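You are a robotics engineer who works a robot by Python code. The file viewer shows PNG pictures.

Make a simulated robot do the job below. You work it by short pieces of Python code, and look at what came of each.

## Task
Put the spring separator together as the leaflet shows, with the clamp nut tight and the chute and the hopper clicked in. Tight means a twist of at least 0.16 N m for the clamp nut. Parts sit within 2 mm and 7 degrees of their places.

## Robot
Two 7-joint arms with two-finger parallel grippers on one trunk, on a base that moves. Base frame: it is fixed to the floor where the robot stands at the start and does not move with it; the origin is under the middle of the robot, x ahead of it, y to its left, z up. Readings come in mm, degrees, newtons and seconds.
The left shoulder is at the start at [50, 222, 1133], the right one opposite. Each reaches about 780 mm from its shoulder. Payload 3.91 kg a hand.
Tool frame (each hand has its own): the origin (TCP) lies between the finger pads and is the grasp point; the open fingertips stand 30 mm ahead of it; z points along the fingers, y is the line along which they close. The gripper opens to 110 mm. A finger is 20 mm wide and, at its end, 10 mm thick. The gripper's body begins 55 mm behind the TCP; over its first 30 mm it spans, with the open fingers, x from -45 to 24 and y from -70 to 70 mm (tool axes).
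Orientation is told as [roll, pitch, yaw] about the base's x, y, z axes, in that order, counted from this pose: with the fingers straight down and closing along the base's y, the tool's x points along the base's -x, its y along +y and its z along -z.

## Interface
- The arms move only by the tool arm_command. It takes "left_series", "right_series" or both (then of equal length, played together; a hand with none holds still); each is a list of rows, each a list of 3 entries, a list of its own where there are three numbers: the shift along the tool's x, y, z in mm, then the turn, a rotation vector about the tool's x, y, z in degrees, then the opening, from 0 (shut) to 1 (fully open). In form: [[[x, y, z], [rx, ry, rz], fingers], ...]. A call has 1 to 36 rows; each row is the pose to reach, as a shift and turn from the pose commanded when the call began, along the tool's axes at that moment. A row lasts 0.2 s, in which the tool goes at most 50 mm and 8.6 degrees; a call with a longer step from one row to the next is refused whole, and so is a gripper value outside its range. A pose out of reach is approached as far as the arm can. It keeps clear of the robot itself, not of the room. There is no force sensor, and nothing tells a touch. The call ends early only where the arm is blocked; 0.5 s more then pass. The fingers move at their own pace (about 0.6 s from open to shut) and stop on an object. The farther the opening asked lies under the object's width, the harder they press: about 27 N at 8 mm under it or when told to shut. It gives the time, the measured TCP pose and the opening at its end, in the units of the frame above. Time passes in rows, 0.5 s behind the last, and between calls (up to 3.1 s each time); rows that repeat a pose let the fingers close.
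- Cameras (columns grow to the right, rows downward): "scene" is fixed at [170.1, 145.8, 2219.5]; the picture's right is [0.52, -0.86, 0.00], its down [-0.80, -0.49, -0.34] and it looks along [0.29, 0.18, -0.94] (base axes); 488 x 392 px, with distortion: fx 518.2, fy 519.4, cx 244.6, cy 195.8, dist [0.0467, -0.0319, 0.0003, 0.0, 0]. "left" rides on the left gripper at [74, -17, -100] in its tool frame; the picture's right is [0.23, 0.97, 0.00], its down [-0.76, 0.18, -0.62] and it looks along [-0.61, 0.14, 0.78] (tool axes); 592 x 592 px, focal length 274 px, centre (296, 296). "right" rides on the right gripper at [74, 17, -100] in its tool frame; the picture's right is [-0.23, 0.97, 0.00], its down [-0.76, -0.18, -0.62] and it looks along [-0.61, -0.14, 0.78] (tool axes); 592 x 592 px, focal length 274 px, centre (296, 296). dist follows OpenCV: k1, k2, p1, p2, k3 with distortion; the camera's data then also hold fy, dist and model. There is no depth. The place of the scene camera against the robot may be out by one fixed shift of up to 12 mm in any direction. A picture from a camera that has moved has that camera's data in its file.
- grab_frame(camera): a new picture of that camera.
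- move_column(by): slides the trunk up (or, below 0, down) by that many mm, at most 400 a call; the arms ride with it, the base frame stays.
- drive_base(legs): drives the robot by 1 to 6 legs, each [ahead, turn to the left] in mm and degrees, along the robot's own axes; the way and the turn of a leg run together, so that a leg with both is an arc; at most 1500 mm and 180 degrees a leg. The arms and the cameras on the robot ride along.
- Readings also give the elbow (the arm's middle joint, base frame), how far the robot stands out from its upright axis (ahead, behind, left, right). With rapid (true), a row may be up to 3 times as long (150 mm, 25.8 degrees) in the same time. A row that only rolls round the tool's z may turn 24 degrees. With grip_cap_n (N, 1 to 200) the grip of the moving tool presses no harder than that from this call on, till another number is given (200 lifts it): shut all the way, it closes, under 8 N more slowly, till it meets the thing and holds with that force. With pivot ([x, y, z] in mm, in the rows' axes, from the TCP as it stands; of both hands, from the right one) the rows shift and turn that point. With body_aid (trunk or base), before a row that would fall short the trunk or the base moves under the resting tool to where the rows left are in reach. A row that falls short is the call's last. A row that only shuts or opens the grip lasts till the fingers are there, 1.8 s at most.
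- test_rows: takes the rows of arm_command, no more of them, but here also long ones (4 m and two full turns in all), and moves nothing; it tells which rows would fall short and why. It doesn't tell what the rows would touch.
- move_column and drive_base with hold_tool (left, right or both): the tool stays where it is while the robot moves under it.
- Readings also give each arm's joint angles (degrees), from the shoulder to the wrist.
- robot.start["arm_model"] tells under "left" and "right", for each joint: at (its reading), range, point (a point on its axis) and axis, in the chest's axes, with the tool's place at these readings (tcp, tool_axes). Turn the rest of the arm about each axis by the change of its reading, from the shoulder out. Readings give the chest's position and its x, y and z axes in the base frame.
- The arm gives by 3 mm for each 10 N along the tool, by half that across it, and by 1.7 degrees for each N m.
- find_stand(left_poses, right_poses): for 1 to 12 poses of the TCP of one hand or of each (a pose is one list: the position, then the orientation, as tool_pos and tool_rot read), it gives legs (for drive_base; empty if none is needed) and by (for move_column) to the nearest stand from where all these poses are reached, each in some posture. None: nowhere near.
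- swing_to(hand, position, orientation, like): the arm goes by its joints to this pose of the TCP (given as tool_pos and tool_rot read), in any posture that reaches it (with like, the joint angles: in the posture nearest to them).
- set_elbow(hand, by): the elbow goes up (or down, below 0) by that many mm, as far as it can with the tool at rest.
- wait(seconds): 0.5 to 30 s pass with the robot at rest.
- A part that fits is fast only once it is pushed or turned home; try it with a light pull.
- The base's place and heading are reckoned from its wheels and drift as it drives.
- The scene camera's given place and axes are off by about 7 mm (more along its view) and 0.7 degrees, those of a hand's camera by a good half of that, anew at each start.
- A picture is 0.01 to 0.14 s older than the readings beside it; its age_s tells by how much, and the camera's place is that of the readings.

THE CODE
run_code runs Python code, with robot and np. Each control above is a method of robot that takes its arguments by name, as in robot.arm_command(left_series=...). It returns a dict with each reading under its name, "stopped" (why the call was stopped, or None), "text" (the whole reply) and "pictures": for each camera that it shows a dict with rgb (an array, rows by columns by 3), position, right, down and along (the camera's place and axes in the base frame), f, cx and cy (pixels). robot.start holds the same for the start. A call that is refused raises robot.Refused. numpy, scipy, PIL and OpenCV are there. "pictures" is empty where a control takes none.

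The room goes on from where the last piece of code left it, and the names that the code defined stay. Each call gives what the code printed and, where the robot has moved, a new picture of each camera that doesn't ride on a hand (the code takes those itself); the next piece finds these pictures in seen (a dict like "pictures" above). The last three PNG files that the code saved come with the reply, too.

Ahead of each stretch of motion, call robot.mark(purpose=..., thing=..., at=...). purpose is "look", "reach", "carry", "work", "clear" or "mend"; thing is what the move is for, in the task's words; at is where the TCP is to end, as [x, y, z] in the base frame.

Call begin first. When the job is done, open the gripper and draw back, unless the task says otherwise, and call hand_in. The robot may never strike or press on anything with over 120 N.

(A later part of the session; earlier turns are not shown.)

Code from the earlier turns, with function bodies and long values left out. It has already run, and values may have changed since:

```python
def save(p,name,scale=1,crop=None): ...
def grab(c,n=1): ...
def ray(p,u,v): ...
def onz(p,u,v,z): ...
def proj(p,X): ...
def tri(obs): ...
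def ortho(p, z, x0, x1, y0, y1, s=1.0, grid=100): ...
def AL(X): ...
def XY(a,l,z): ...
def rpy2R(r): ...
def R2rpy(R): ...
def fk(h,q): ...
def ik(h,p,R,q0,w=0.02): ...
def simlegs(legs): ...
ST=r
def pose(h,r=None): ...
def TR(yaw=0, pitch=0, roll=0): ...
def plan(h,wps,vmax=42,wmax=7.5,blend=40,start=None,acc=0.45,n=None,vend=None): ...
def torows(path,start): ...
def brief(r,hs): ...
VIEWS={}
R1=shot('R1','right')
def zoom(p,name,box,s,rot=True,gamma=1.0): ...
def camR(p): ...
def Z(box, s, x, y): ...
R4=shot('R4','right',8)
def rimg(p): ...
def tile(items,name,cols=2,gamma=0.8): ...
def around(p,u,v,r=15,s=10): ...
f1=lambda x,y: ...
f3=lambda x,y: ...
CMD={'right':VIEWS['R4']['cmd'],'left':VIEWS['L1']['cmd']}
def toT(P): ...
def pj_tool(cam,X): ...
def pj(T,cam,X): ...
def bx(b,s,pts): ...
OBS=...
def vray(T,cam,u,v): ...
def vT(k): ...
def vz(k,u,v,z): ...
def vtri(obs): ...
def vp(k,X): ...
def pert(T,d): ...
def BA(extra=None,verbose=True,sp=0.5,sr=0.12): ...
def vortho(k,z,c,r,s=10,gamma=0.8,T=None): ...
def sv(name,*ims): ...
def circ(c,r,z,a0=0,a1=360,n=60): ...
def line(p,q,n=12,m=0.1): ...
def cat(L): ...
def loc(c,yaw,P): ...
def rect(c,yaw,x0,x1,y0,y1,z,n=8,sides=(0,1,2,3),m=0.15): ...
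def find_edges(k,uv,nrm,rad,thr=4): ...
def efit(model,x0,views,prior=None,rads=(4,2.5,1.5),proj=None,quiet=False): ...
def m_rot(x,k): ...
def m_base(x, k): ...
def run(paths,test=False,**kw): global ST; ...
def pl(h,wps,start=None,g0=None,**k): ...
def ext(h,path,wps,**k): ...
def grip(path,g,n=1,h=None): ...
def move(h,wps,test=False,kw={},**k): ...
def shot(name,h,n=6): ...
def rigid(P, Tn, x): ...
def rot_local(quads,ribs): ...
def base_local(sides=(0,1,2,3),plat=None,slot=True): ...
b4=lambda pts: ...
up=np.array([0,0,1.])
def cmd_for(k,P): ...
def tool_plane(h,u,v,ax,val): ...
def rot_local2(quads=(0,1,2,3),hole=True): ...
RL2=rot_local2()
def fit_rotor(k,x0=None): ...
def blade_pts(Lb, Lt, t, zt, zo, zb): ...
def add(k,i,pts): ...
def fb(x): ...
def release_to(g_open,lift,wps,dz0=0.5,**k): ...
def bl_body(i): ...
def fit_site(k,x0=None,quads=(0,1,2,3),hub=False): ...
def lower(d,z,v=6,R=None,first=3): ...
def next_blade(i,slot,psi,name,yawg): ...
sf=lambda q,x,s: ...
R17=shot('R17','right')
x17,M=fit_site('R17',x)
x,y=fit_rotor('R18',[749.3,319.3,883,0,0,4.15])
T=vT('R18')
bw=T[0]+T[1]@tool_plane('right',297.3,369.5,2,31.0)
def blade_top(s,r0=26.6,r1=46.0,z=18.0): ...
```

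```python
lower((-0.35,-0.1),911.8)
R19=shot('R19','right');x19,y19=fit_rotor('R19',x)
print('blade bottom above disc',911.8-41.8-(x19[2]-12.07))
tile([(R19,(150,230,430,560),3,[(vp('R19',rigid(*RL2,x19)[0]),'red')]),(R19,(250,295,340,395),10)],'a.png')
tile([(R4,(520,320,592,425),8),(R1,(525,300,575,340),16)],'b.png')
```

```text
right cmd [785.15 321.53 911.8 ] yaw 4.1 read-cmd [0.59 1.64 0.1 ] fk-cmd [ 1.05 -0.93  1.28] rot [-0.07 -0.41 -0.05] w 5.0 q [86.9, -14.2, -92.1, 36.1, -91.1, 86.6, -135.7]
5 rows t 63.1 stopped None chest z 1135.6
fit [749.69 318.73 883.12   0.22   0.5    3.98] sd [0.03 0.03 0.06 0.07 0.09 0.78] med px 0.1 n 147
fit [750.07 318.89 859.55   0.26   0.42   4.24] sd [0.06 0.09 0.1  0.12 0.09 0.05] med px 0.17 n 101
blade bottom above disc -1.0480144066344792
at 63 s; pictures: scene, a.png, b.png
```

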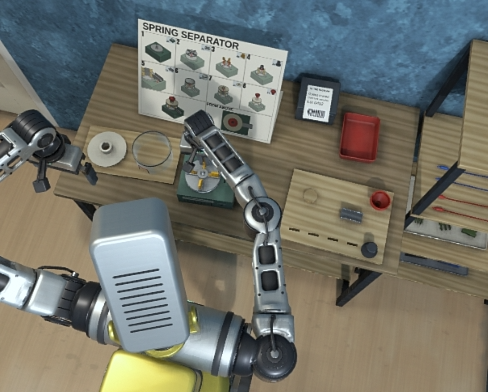

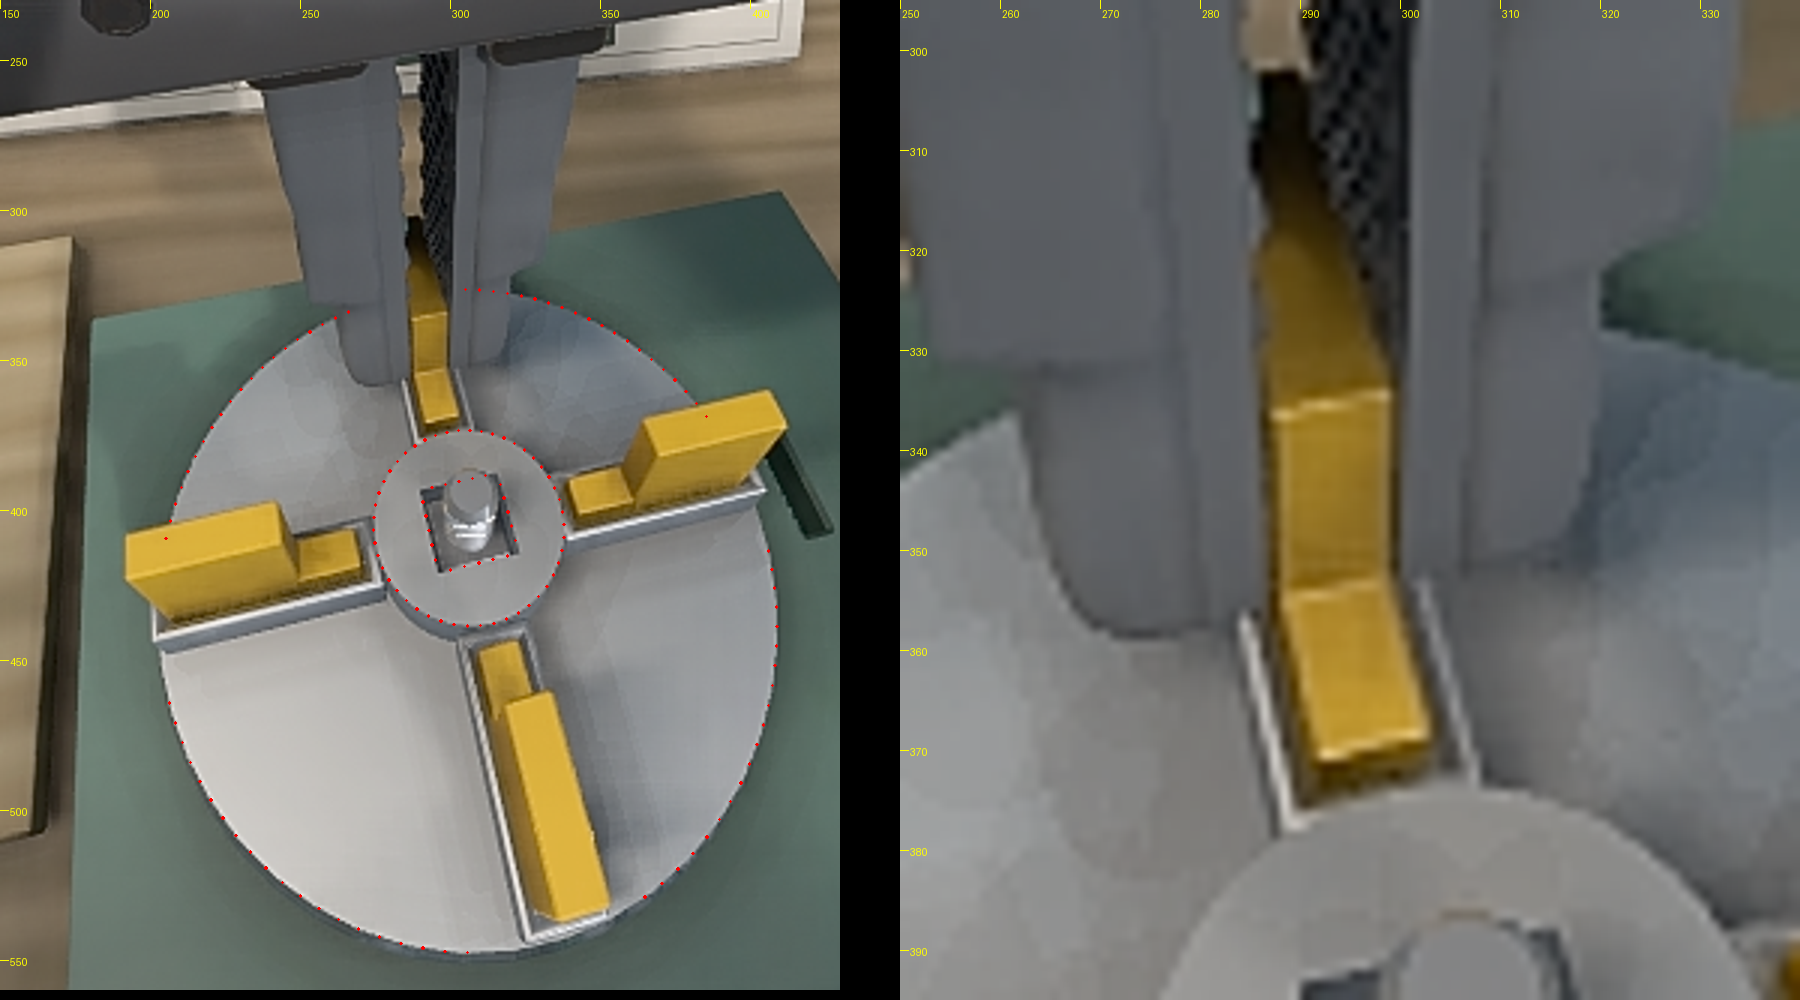

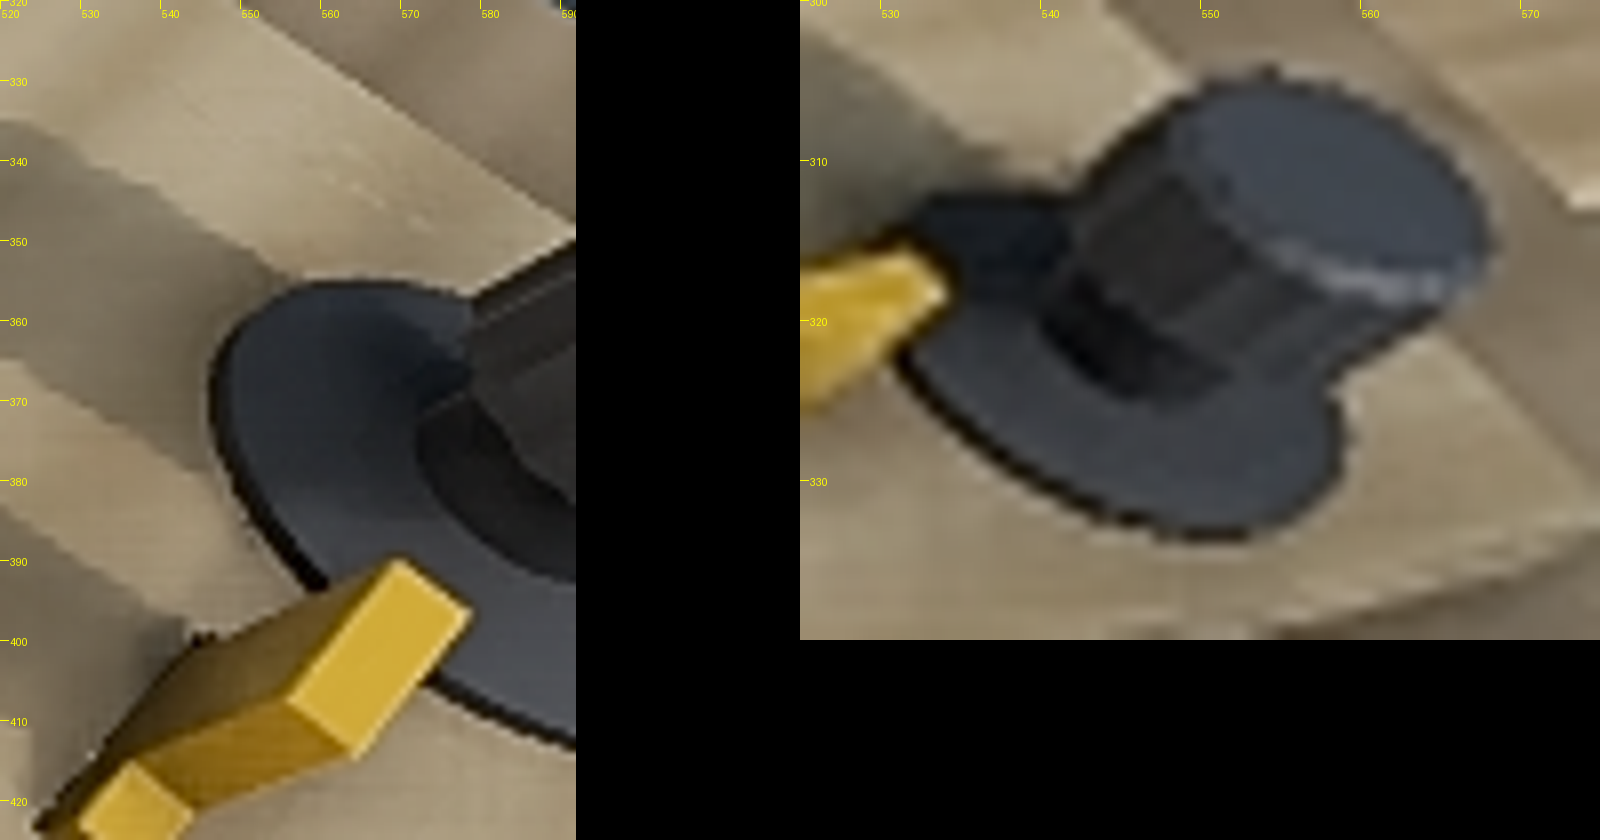

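```python
def m_nut0(x,k):
    if k=='R4': return circ(x[:2],x[2],810.2,20,170,30)
    return circ(x[:2],x[2],810.2,110,230,30)
print(vz('R1',545,323.5,813),vz('R4',547,372,810))
c0=vz('R1',545,323.5,813)
xn=efit(m_nut0,[c0[0],c0[1],25],['R4','R1'],prior=[4,4,2],rads=(6,3,2))
for z in (845,850,855,860): print(z,vz('R1',558,311.5,z))
tile([(R4,(520,320,592,425),6,[(vp('R4',m_nut0(xn,'R4')[0]),'red')]),(R1,(525,300,575,340),12,[(vp('R1',m_nut0(xn,'R1')[0]),'red')])],'b.png')
p0=CMD['right'][0]
robot.mark(purpose='clear',thing='blade 4',at=(p0+45*up).tolist())
run({'right':[(p0+0.3*up,CMD['right'][1],0.2)]})
robot.mark(purpose='reach',thing='clamp nut',at=XY(xn[0],xn[1],865).tolist())
move('right',[(p0+25*up,None,0.2,25),(p0+62*up,None,0.25),(XY(xn[0]+5,xn[1]+30,950),TR(0),0.5),(XY(xn[0],xn[1],908),None,0.5,25)],blend=28)
R20=shot('R20','right');tile([(R20,(0,230,592,592),3)],'a.png')
```

```text
[ 655.16 -182.97  813.  ] [ 678.59 -173.99  810.  ]
fit [ 658.75 -185.59   23.8 ] sd [0.11 0.17 0.11] med px 0.16 n 51
845 [ 658.23 -184.91  845.  ]
850 [ 656.35 -178.3   850.  ]
855 [ 654.47 -171.68  855.  ]
860 [ 652.6  -165.07  860.  ]
right cmd [785.15 321.53 912.1 ] yaw 4.1 read-cmd [ 0.72  1.71 -0.5 ] fk-cmd [ 0.81 -0.7   0.33] rot [-0.21  0.19 -0.05] w 22.2 q [86.8, -14.9, -92.1, 34.6, -90.8, 87.0, -136.6]
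1 rows t 63.6 stopped None chest z 1135.6
right cmd [ 658.75 -185.59  908.  ] yaw 0.0 read-cmd [-0.14 -1.2   1.6 ] fk-cmd [ 1.12 -1.38  1.4 ] rot [ 0.3  0.2 -0. ] w 54.9 q [82.4, 74.6, -88.8, 92.8, -92.1, 84.1, -164.0]
17 rows t 67.6 stopped None chest z 1143.0
at 68 s; pictures: scene, b.png, a.png
```

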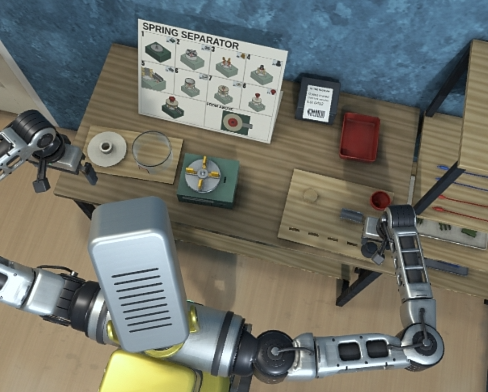

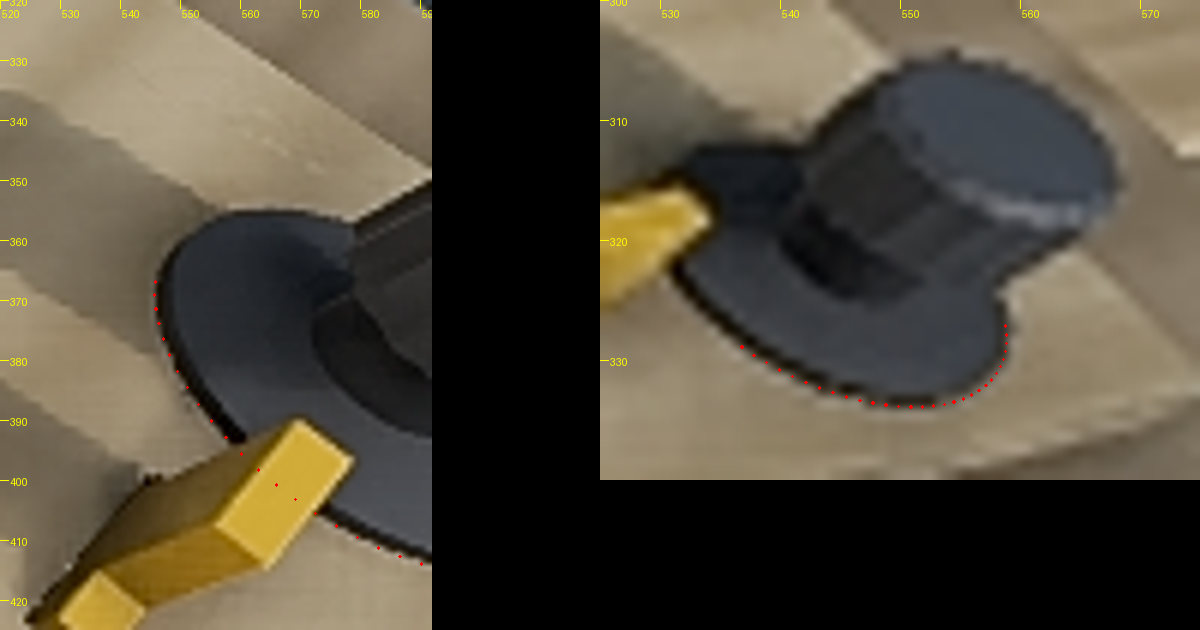

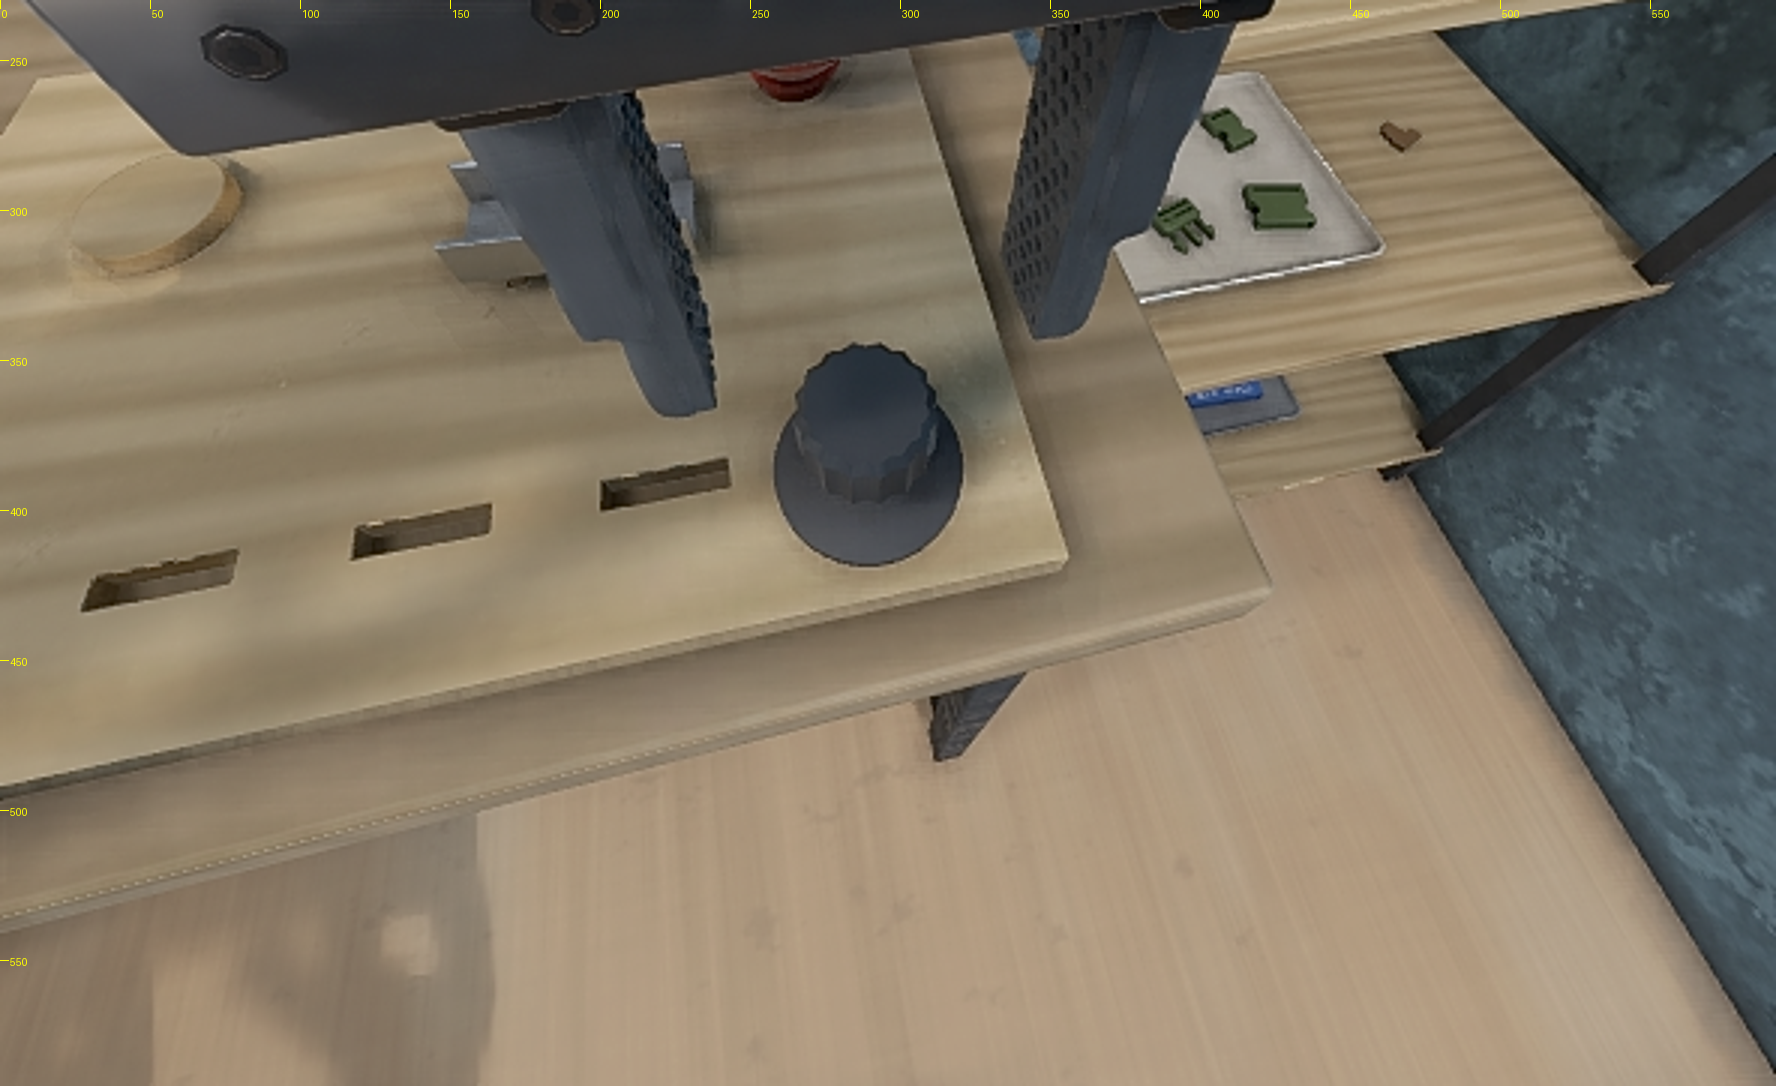

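```python
tile([(R20,(250,335,330,425),11),around(R20,355,415,20,10)],'a.png',gamma=0.55)
OBS['R20']=dict(rbFR=(356.3,414.6));OBS['R1']['rbFR']=(576,332.5)
print(vtri([('R20',356.3,414.6),('R1',576,332.5)]))
def m_nut(x,k):
    if k=='R4': return circ(x[:2],x[2],810.2,40,170,30)
    if k=='R1': return cat([circ(x[:2],x[2],810.2,110,230,20),circ(x[:2],x[4],x[5],-130,40,20)])
    return cat([circ(x[:2],x[2],x[3],60,300,50),circ(x[:2],x[4],x[5],-80,80,50)])
xn=efit(m_nut,[658.75,-185.6,23.8,812.5,14.5,845],['R4','R1','R20'],prior=[3,3,2,1,2,3],rads=(5,3,2))
sv('b.png',vortho('R20',xn[5],xn[:2],22,20,gamma=0.5))
```

```text
(array([ 627.71, -225.11,  809.32]), array([0.68, 0.68]))
fit [ 658.07 -184.43   23.08  811.71   14.85  845.4 ] sd [0.12 0.05 0.06 0.41 0.13 0.26] med px 0.22 n 162
at 68 s; pictures: a.png, b.png
```

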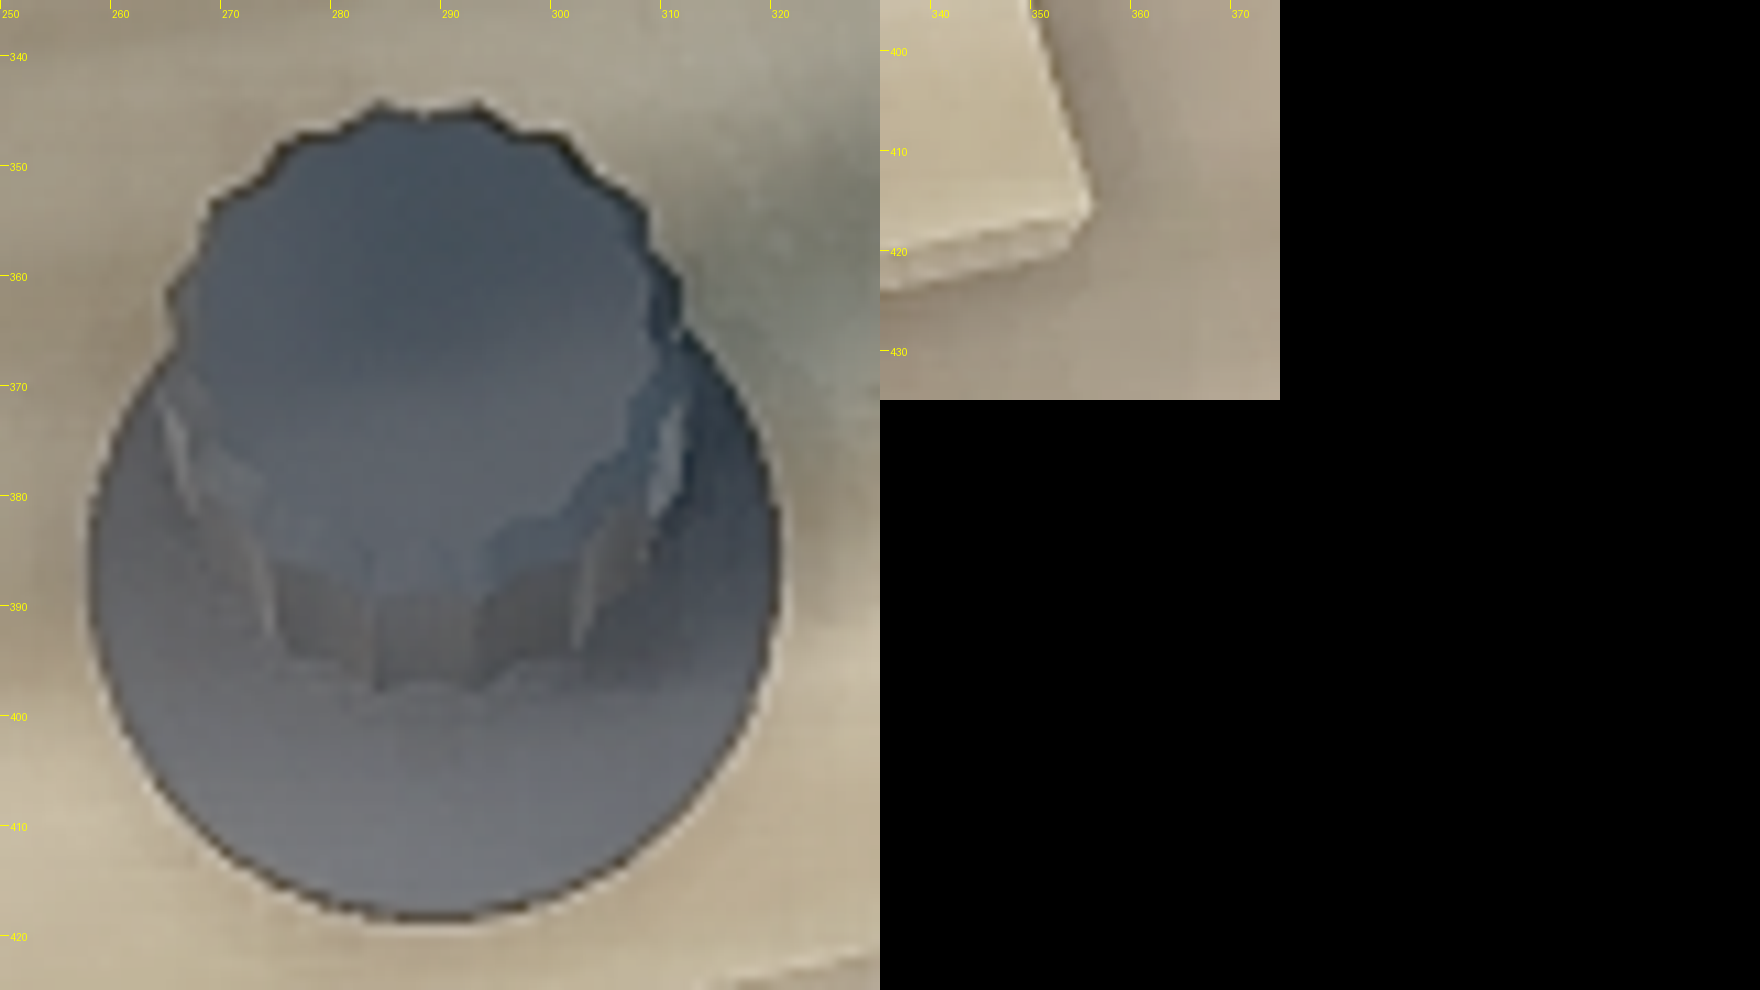

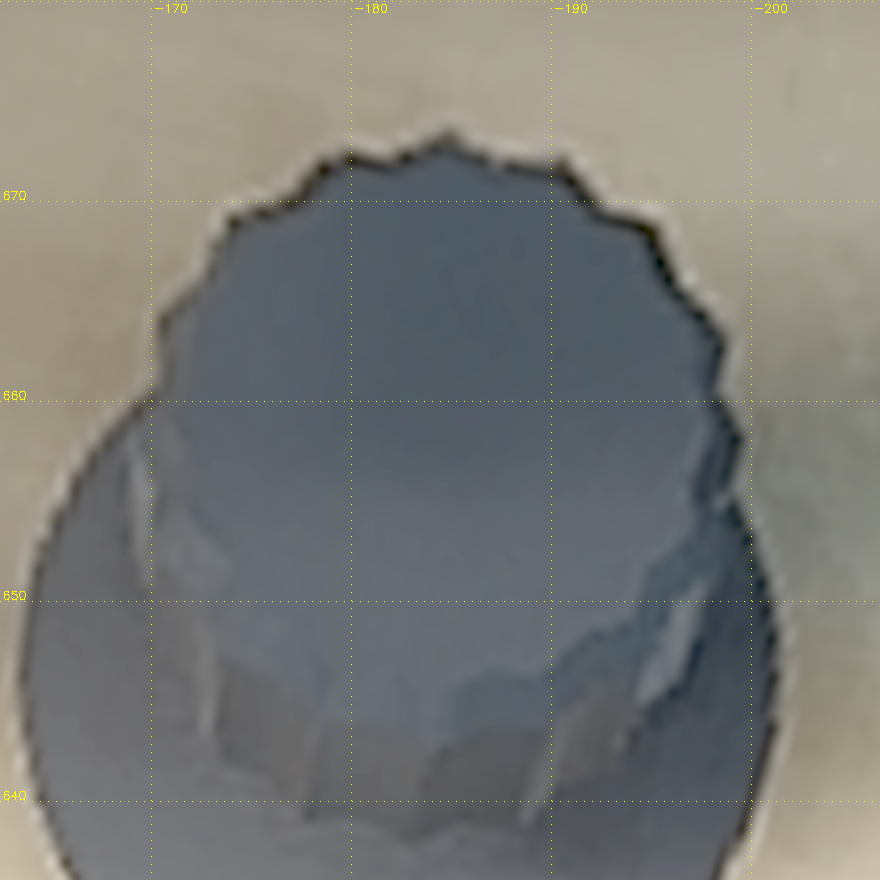

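```python
g=XY(658.1,-184.2,860.5)
robot.mark(purpose='reach',thing='clamp nut',at=g.tolist())
path=pl('right',[(g+20*up,TR(-12.75),0.42),(g,None,0.4,14)])
run({'right':grip(path,0,2)})
R21=shot('R21','right')
if 26<ST['right_gripper_width']<32:
    robot.mark(purpose='carry',thing='clamp nut',at=XY(749.6,319,940).tolist())
    move('right',[(g+115*up,None,0),(XY(746,290,985),TR(40),0),(XY(749.6,319,957),None,0,20)],blend=45)
    R22=shot('R22','right');tile([(R22,(120,230,470,580),3),(R21,(220,270,360,410),6)],'a.png',gamma=0.6)
```

```text
right cmd [ 658.1 -184.2  860.5] yaw -12.8 read-cmd [-0.85 -0.59  1.1 ] fk-cmd [-0.26 -1.75  1.04] rot [-0.27  0.16 -0.35] w 27.9 q [76.8, 73.3, -90.7, 91.5, -94.4, 77.0, -150.2]
7 rows t 69.6 stopped None chest z 1143.0
right cmd [749.6 319.  957. ] yaw 40.0 read-cmd [-0.12 -0.11  1.9 ] fk-cmd [-0.5  -0.31  1.73] rot [-0.08 -0.06 -0.4 ] w 27.9 q [91.3, -6.5, -89.7, 55.2, -89.1, 90.9, -160.1]
18 rows t 73.6 stopped None chest z 1137.3
at 74 s; pictures: scene
```

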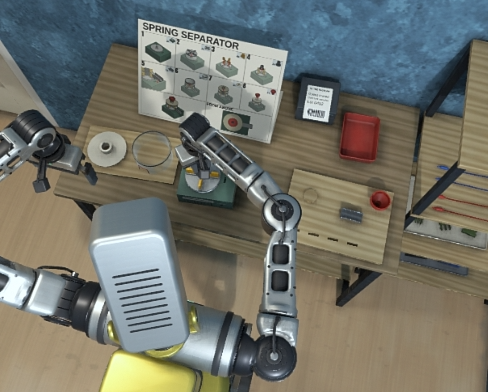

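```python
x,M=fit_site('R22',[749.8,319,882,0,0,4.15])
def m_fl(v,k): return circ(v[:2],23.08,v[2],100+40,260+40,50)
xf=efit(m_fl,[749.6,319,957-48.8],['R22'],prior=[3,3,0.5])
T=vT('R22');print('flange in tool',(np.array(xf)-T[0])@T[1])
tile([(R22,(150,230,450,500),5,[(vp('R22',rigid(*M,x)[0]),'red'),(vp('R22',m_fl(xf,0)[0]),'yellow')])],'a.png',gamma=0.6)
tile([(R21,(220,270,360,410),6)],'b.png',gamma=0.6)
```

```text
fit [749.66 318.84 882.26   0.22  -0.06   4.46] sd [0.05 0.06 0.09 0.09 0.07 0.04] med px 0.19 n 174
fit [750.55 319.88 907.19] sd [0.19 0.11 0.65] med px 0.16 n 53
flange in tool [-1.29  0.06 49.81]
at 74 s; pictures: a.png, b.png
```

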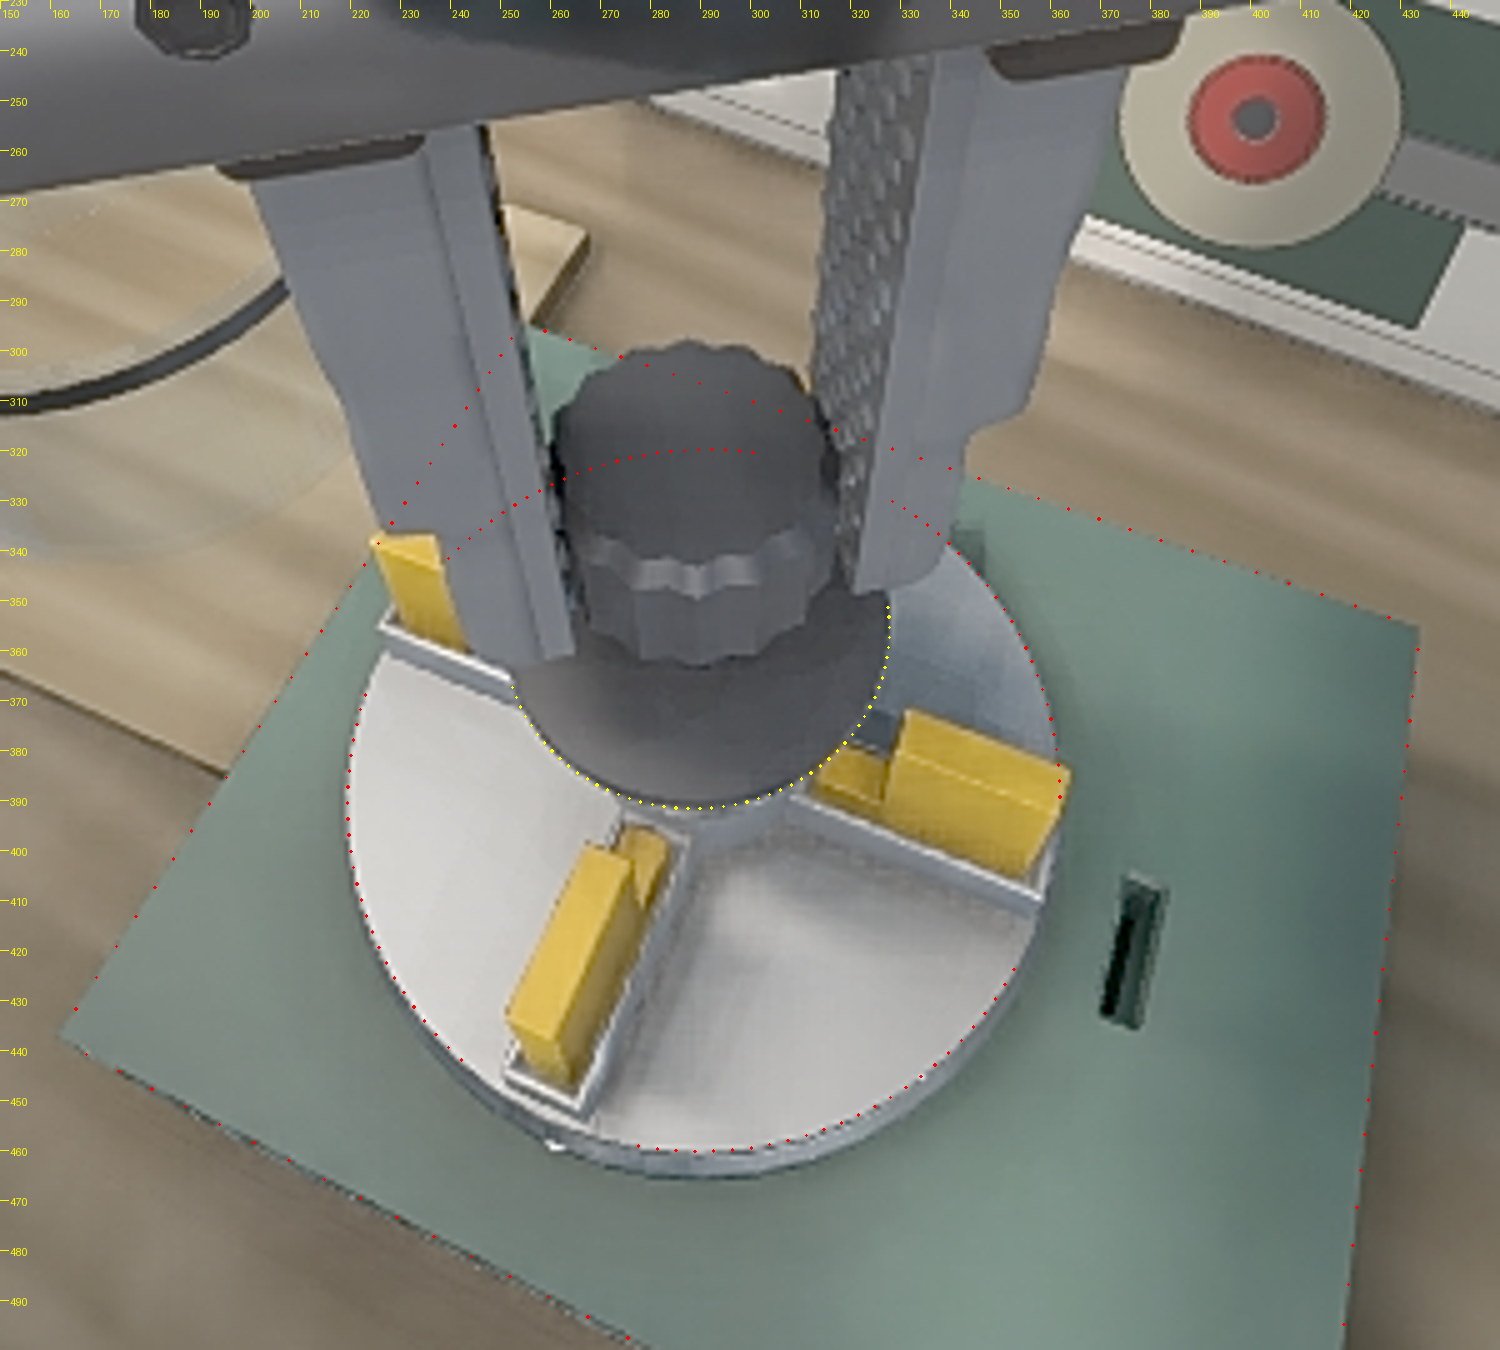

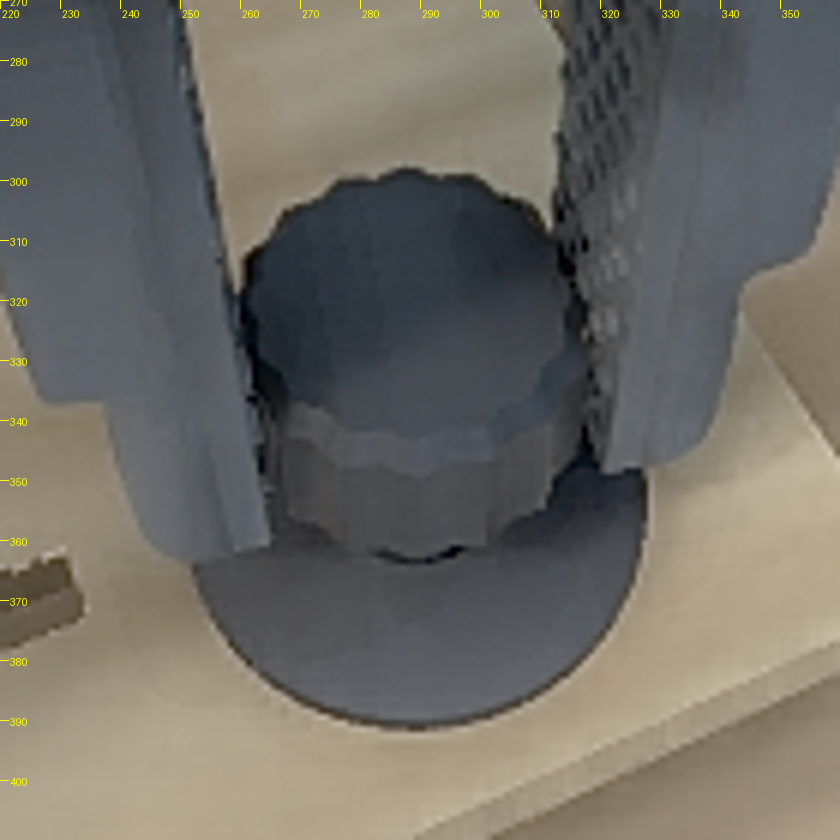

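```python
NC=np.array([749.66,318.8]);NOFF=np.array([-1.4,-0.05,0])
def npose(psi,z,c=None): R=TR(psi);return XY(*(NC if c is None else c),z)-R@NOFF,R
move('right',[(npose(40,951)[0],None,0,6),(npose(40,941.5)[0],None,0,5)],blend=1.5)
def nut_state(name,psi,x0=None,show=True):
    p=shot(name,'right');T=vT(name)
    x,M=fit_site(name,x0 if x0 is not None else [*NC,882,0,0,4.3])
    fl=lambda v,k: circ(v[:2],23.08,v[2],100+psi,260+psi,50)
    c=T[0]+T[1]@(NOFF+[0,0,50.3]);xf=efit(fl,c,[name],prior=[2,2,0.3])
    print('flange in tool',(np.array(xf)-T[0])@T[1],'nut-site',xf-x[:3])
    if show: tile([(p,(150,230,450,500),5,[(vp(name,rigid(*M,x)[0]),'red'),(vp(name,fl(xf,0)[0]),'yellow')])],'a.png',gamma=0.6)
    return x,xf
xs,xf=nut_state('R23',40)
```

```text
right cmd [748.56 317.94 941.5 ] yaw 40.0 read-cmd [ 0.63 -0.64 -0.5 ] fk-cmd [ 0.02 -0.97  0.08] rot [-0.08 -0.06 -0.4 ] w 27.9 q [89.6, -6.0, -90.6, 55.9, -90.0, 89.3, -159.7]
5 rows t 74.9 stopped None chest z 1137.3
fit [749.36 319.44 883.87   0.26   0.02   4.62] sd [0.04 0.05 0.07 0.07 0.06 0.04] med px 0.16 n 174
fit [749.66 318.88 891.14] sd [0.09 0.07 0.29] med px 0.11 n 48
flange in tool [-1.45  0.01 50.36] nut-site [ 0.3  -0.56  7.27]
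at 75 s; pictures: scene, a.png
```

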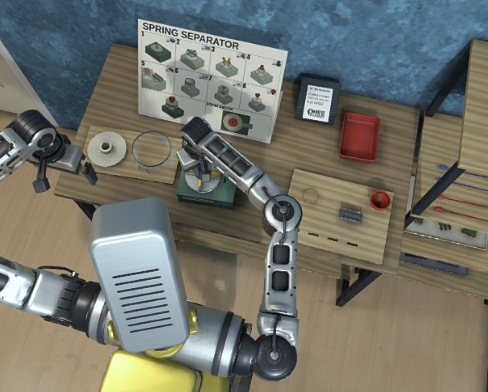

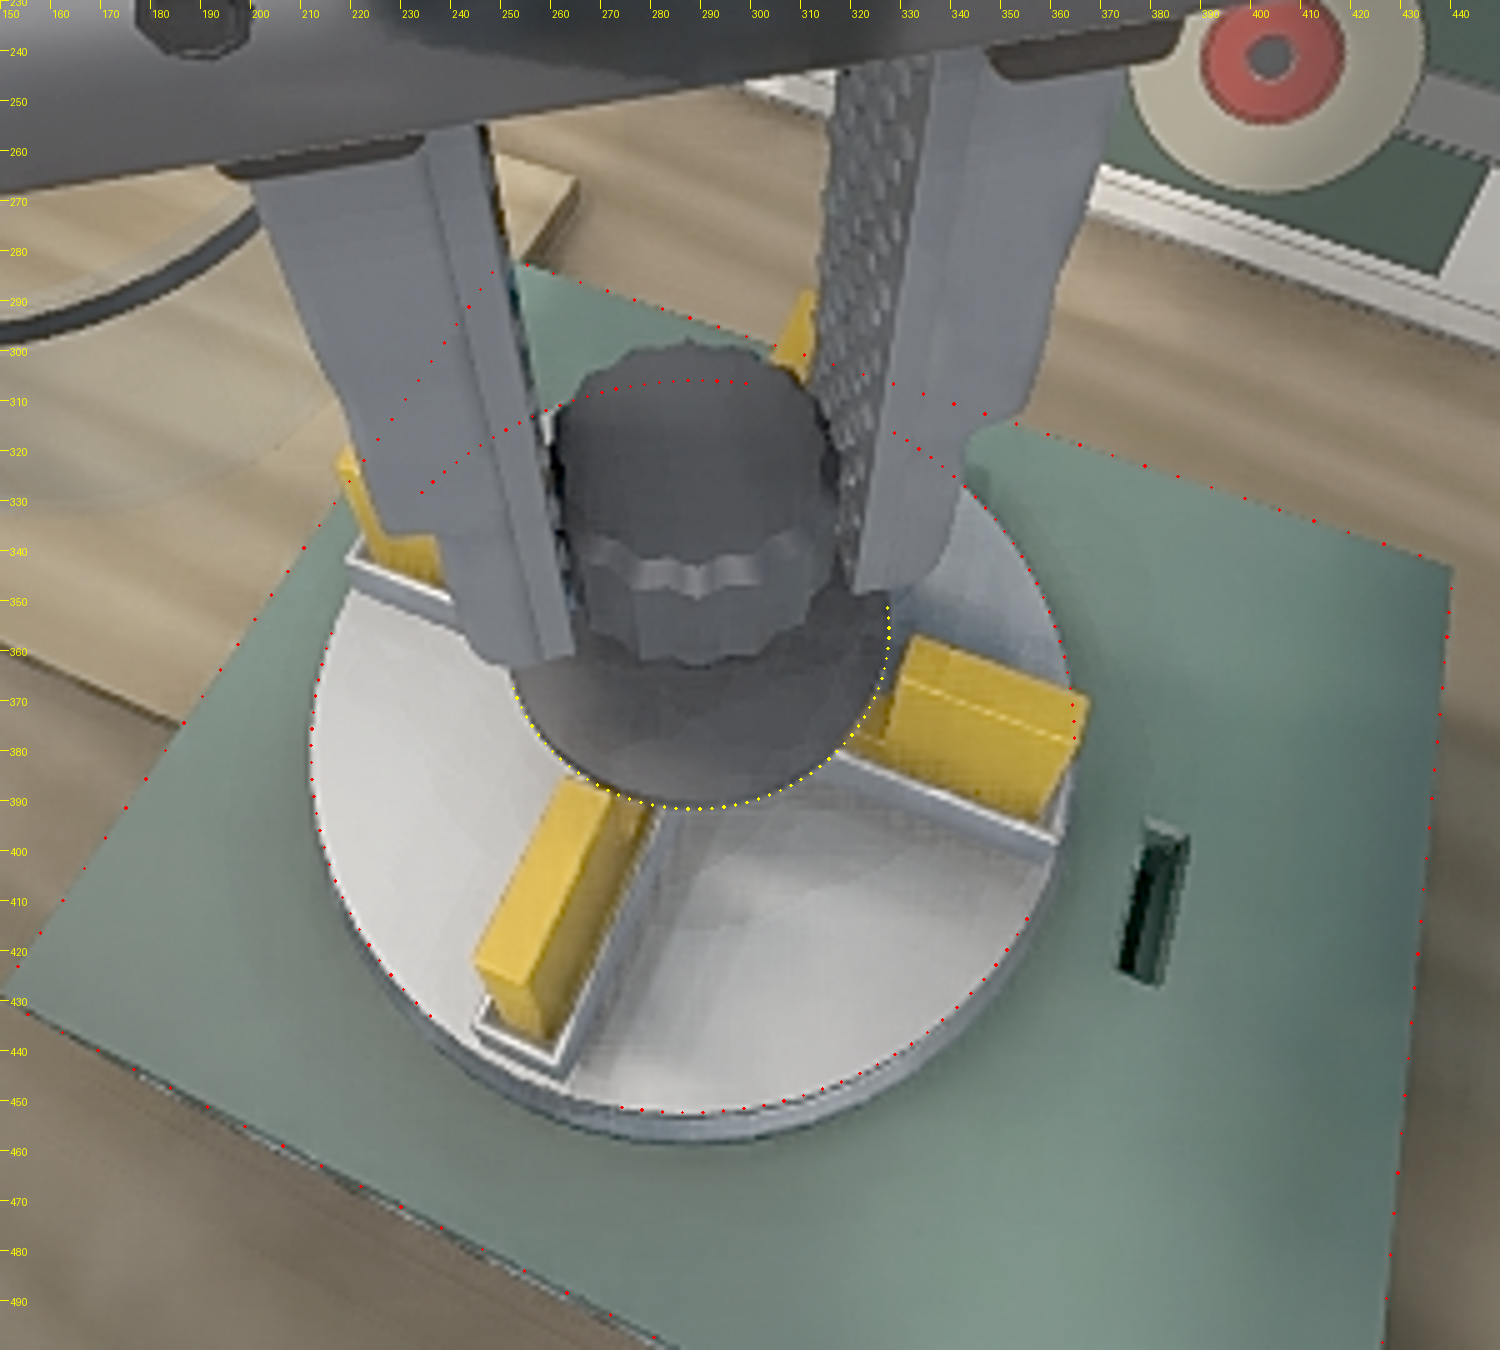

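```python
NC=np.array([749.5,319.15])
robot.mark(purpose='work',thing='clamp nut',at=XY(*NC,935).tolist())
move('right',[(npose(40,936.0)[0],None,0,4)])
xs,xf=nut_state('R24',40,xs-[0,0,1.5,0,0,0])
```

```text
right cmd [748.4  318.29 936.  ] yaw 40.0 read-cmd [ 1.36 -0.85  4.1 ] fk-cmd [ 0.14 -0.47  3.53] rot [-0.01 -0.14 -0.3 ] w 27.9 q [89.4, -6.2, -90.8, 55.7, -90.2, 89.0, -159.8]
3 rows t 75.7 stopped None chest z 1137.4
fit [748.97 319.15 880.74   0.21   0.08   4.56] sd [0.04 0.05 0.06 0.06 0.06 0.04] med px 0.14 n 172
fit [749.51 319.16 885.59] sd [0.09 0.07 0.3 ] med px 0.12 n 52
flange in tool [-1.42 -0.05 50.41] nut-site [0.54 0.01 4.85]
at 76 s; pictures: scene, a.png
```

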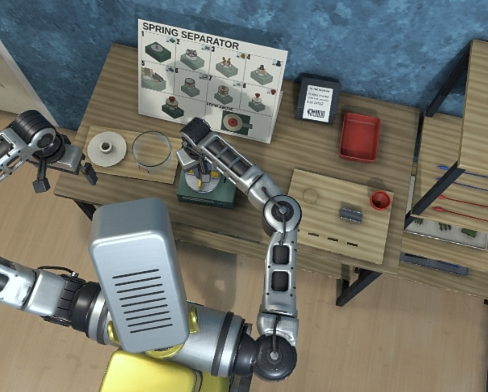

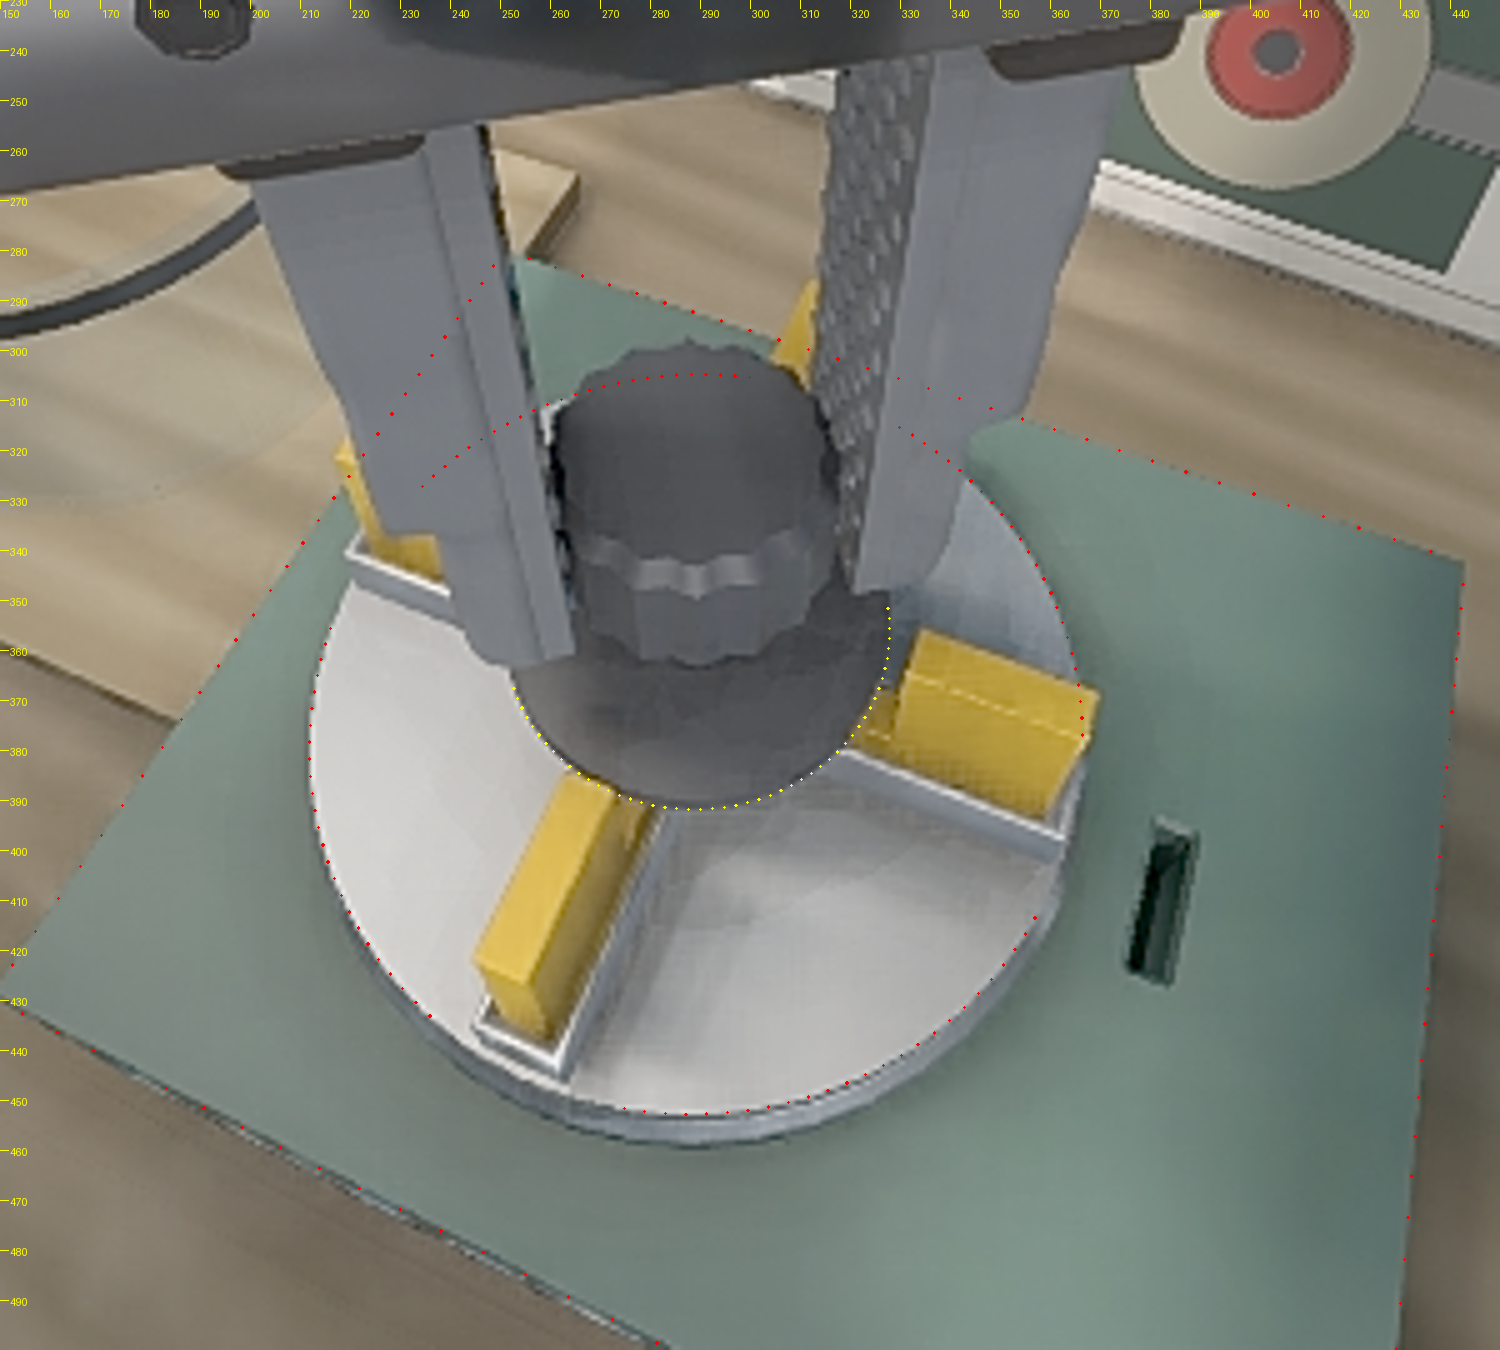

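```python
NC=np.array([749.3,319.15])
def turn(p0,p1,z0,z1,g=0,step=16,**kw):
    n=int(np.ceil(abs(p1-p0)/step))+1
    w=np.ones(n);w[0]=w[-1]=0.5;s=np.cumsum(w)/w.sum()
    return run({'right':[(*npose(p0+(p1-p0)*t,z0+(z1-z0)*t),g) for t in s]},**kw)
turn(40,-120,937.0,936.2,grip_cap_n=15)
xs,xf=nut_state('R25',-120,[749.3,319.2,881,0,0,4.3])
```

```text
right cmd [750.04 320.34 936.2 ] yaw -120.0 read-cmd [ 0.55 -1.59  2.9 ] fk-cmd [-0.52 -0.76  2.64] rot [-0.22  0.01  0.1 ] w 28.1 q [89.5, -7.0, -91.1, 54.4, -89.9, 89.1, -0.9]
11 rows t 78.3 stopped None chest z 1137.3
fit [749.16 319.33 881.69   0.35  -0.24   4.  ] sd [0.04 0.04 0.08 0.06 0.07 0.03] med px 0.12 n 187
fit [749.32 319.13 885.94] sd [0.09 0.08 0.29] med px 0.17 n 47
flange in tool [-1.41 -0.02 50.26] nut-site [ 0.16 -0.2   4.25]
at 78 s; pictures: scene, a.png
```

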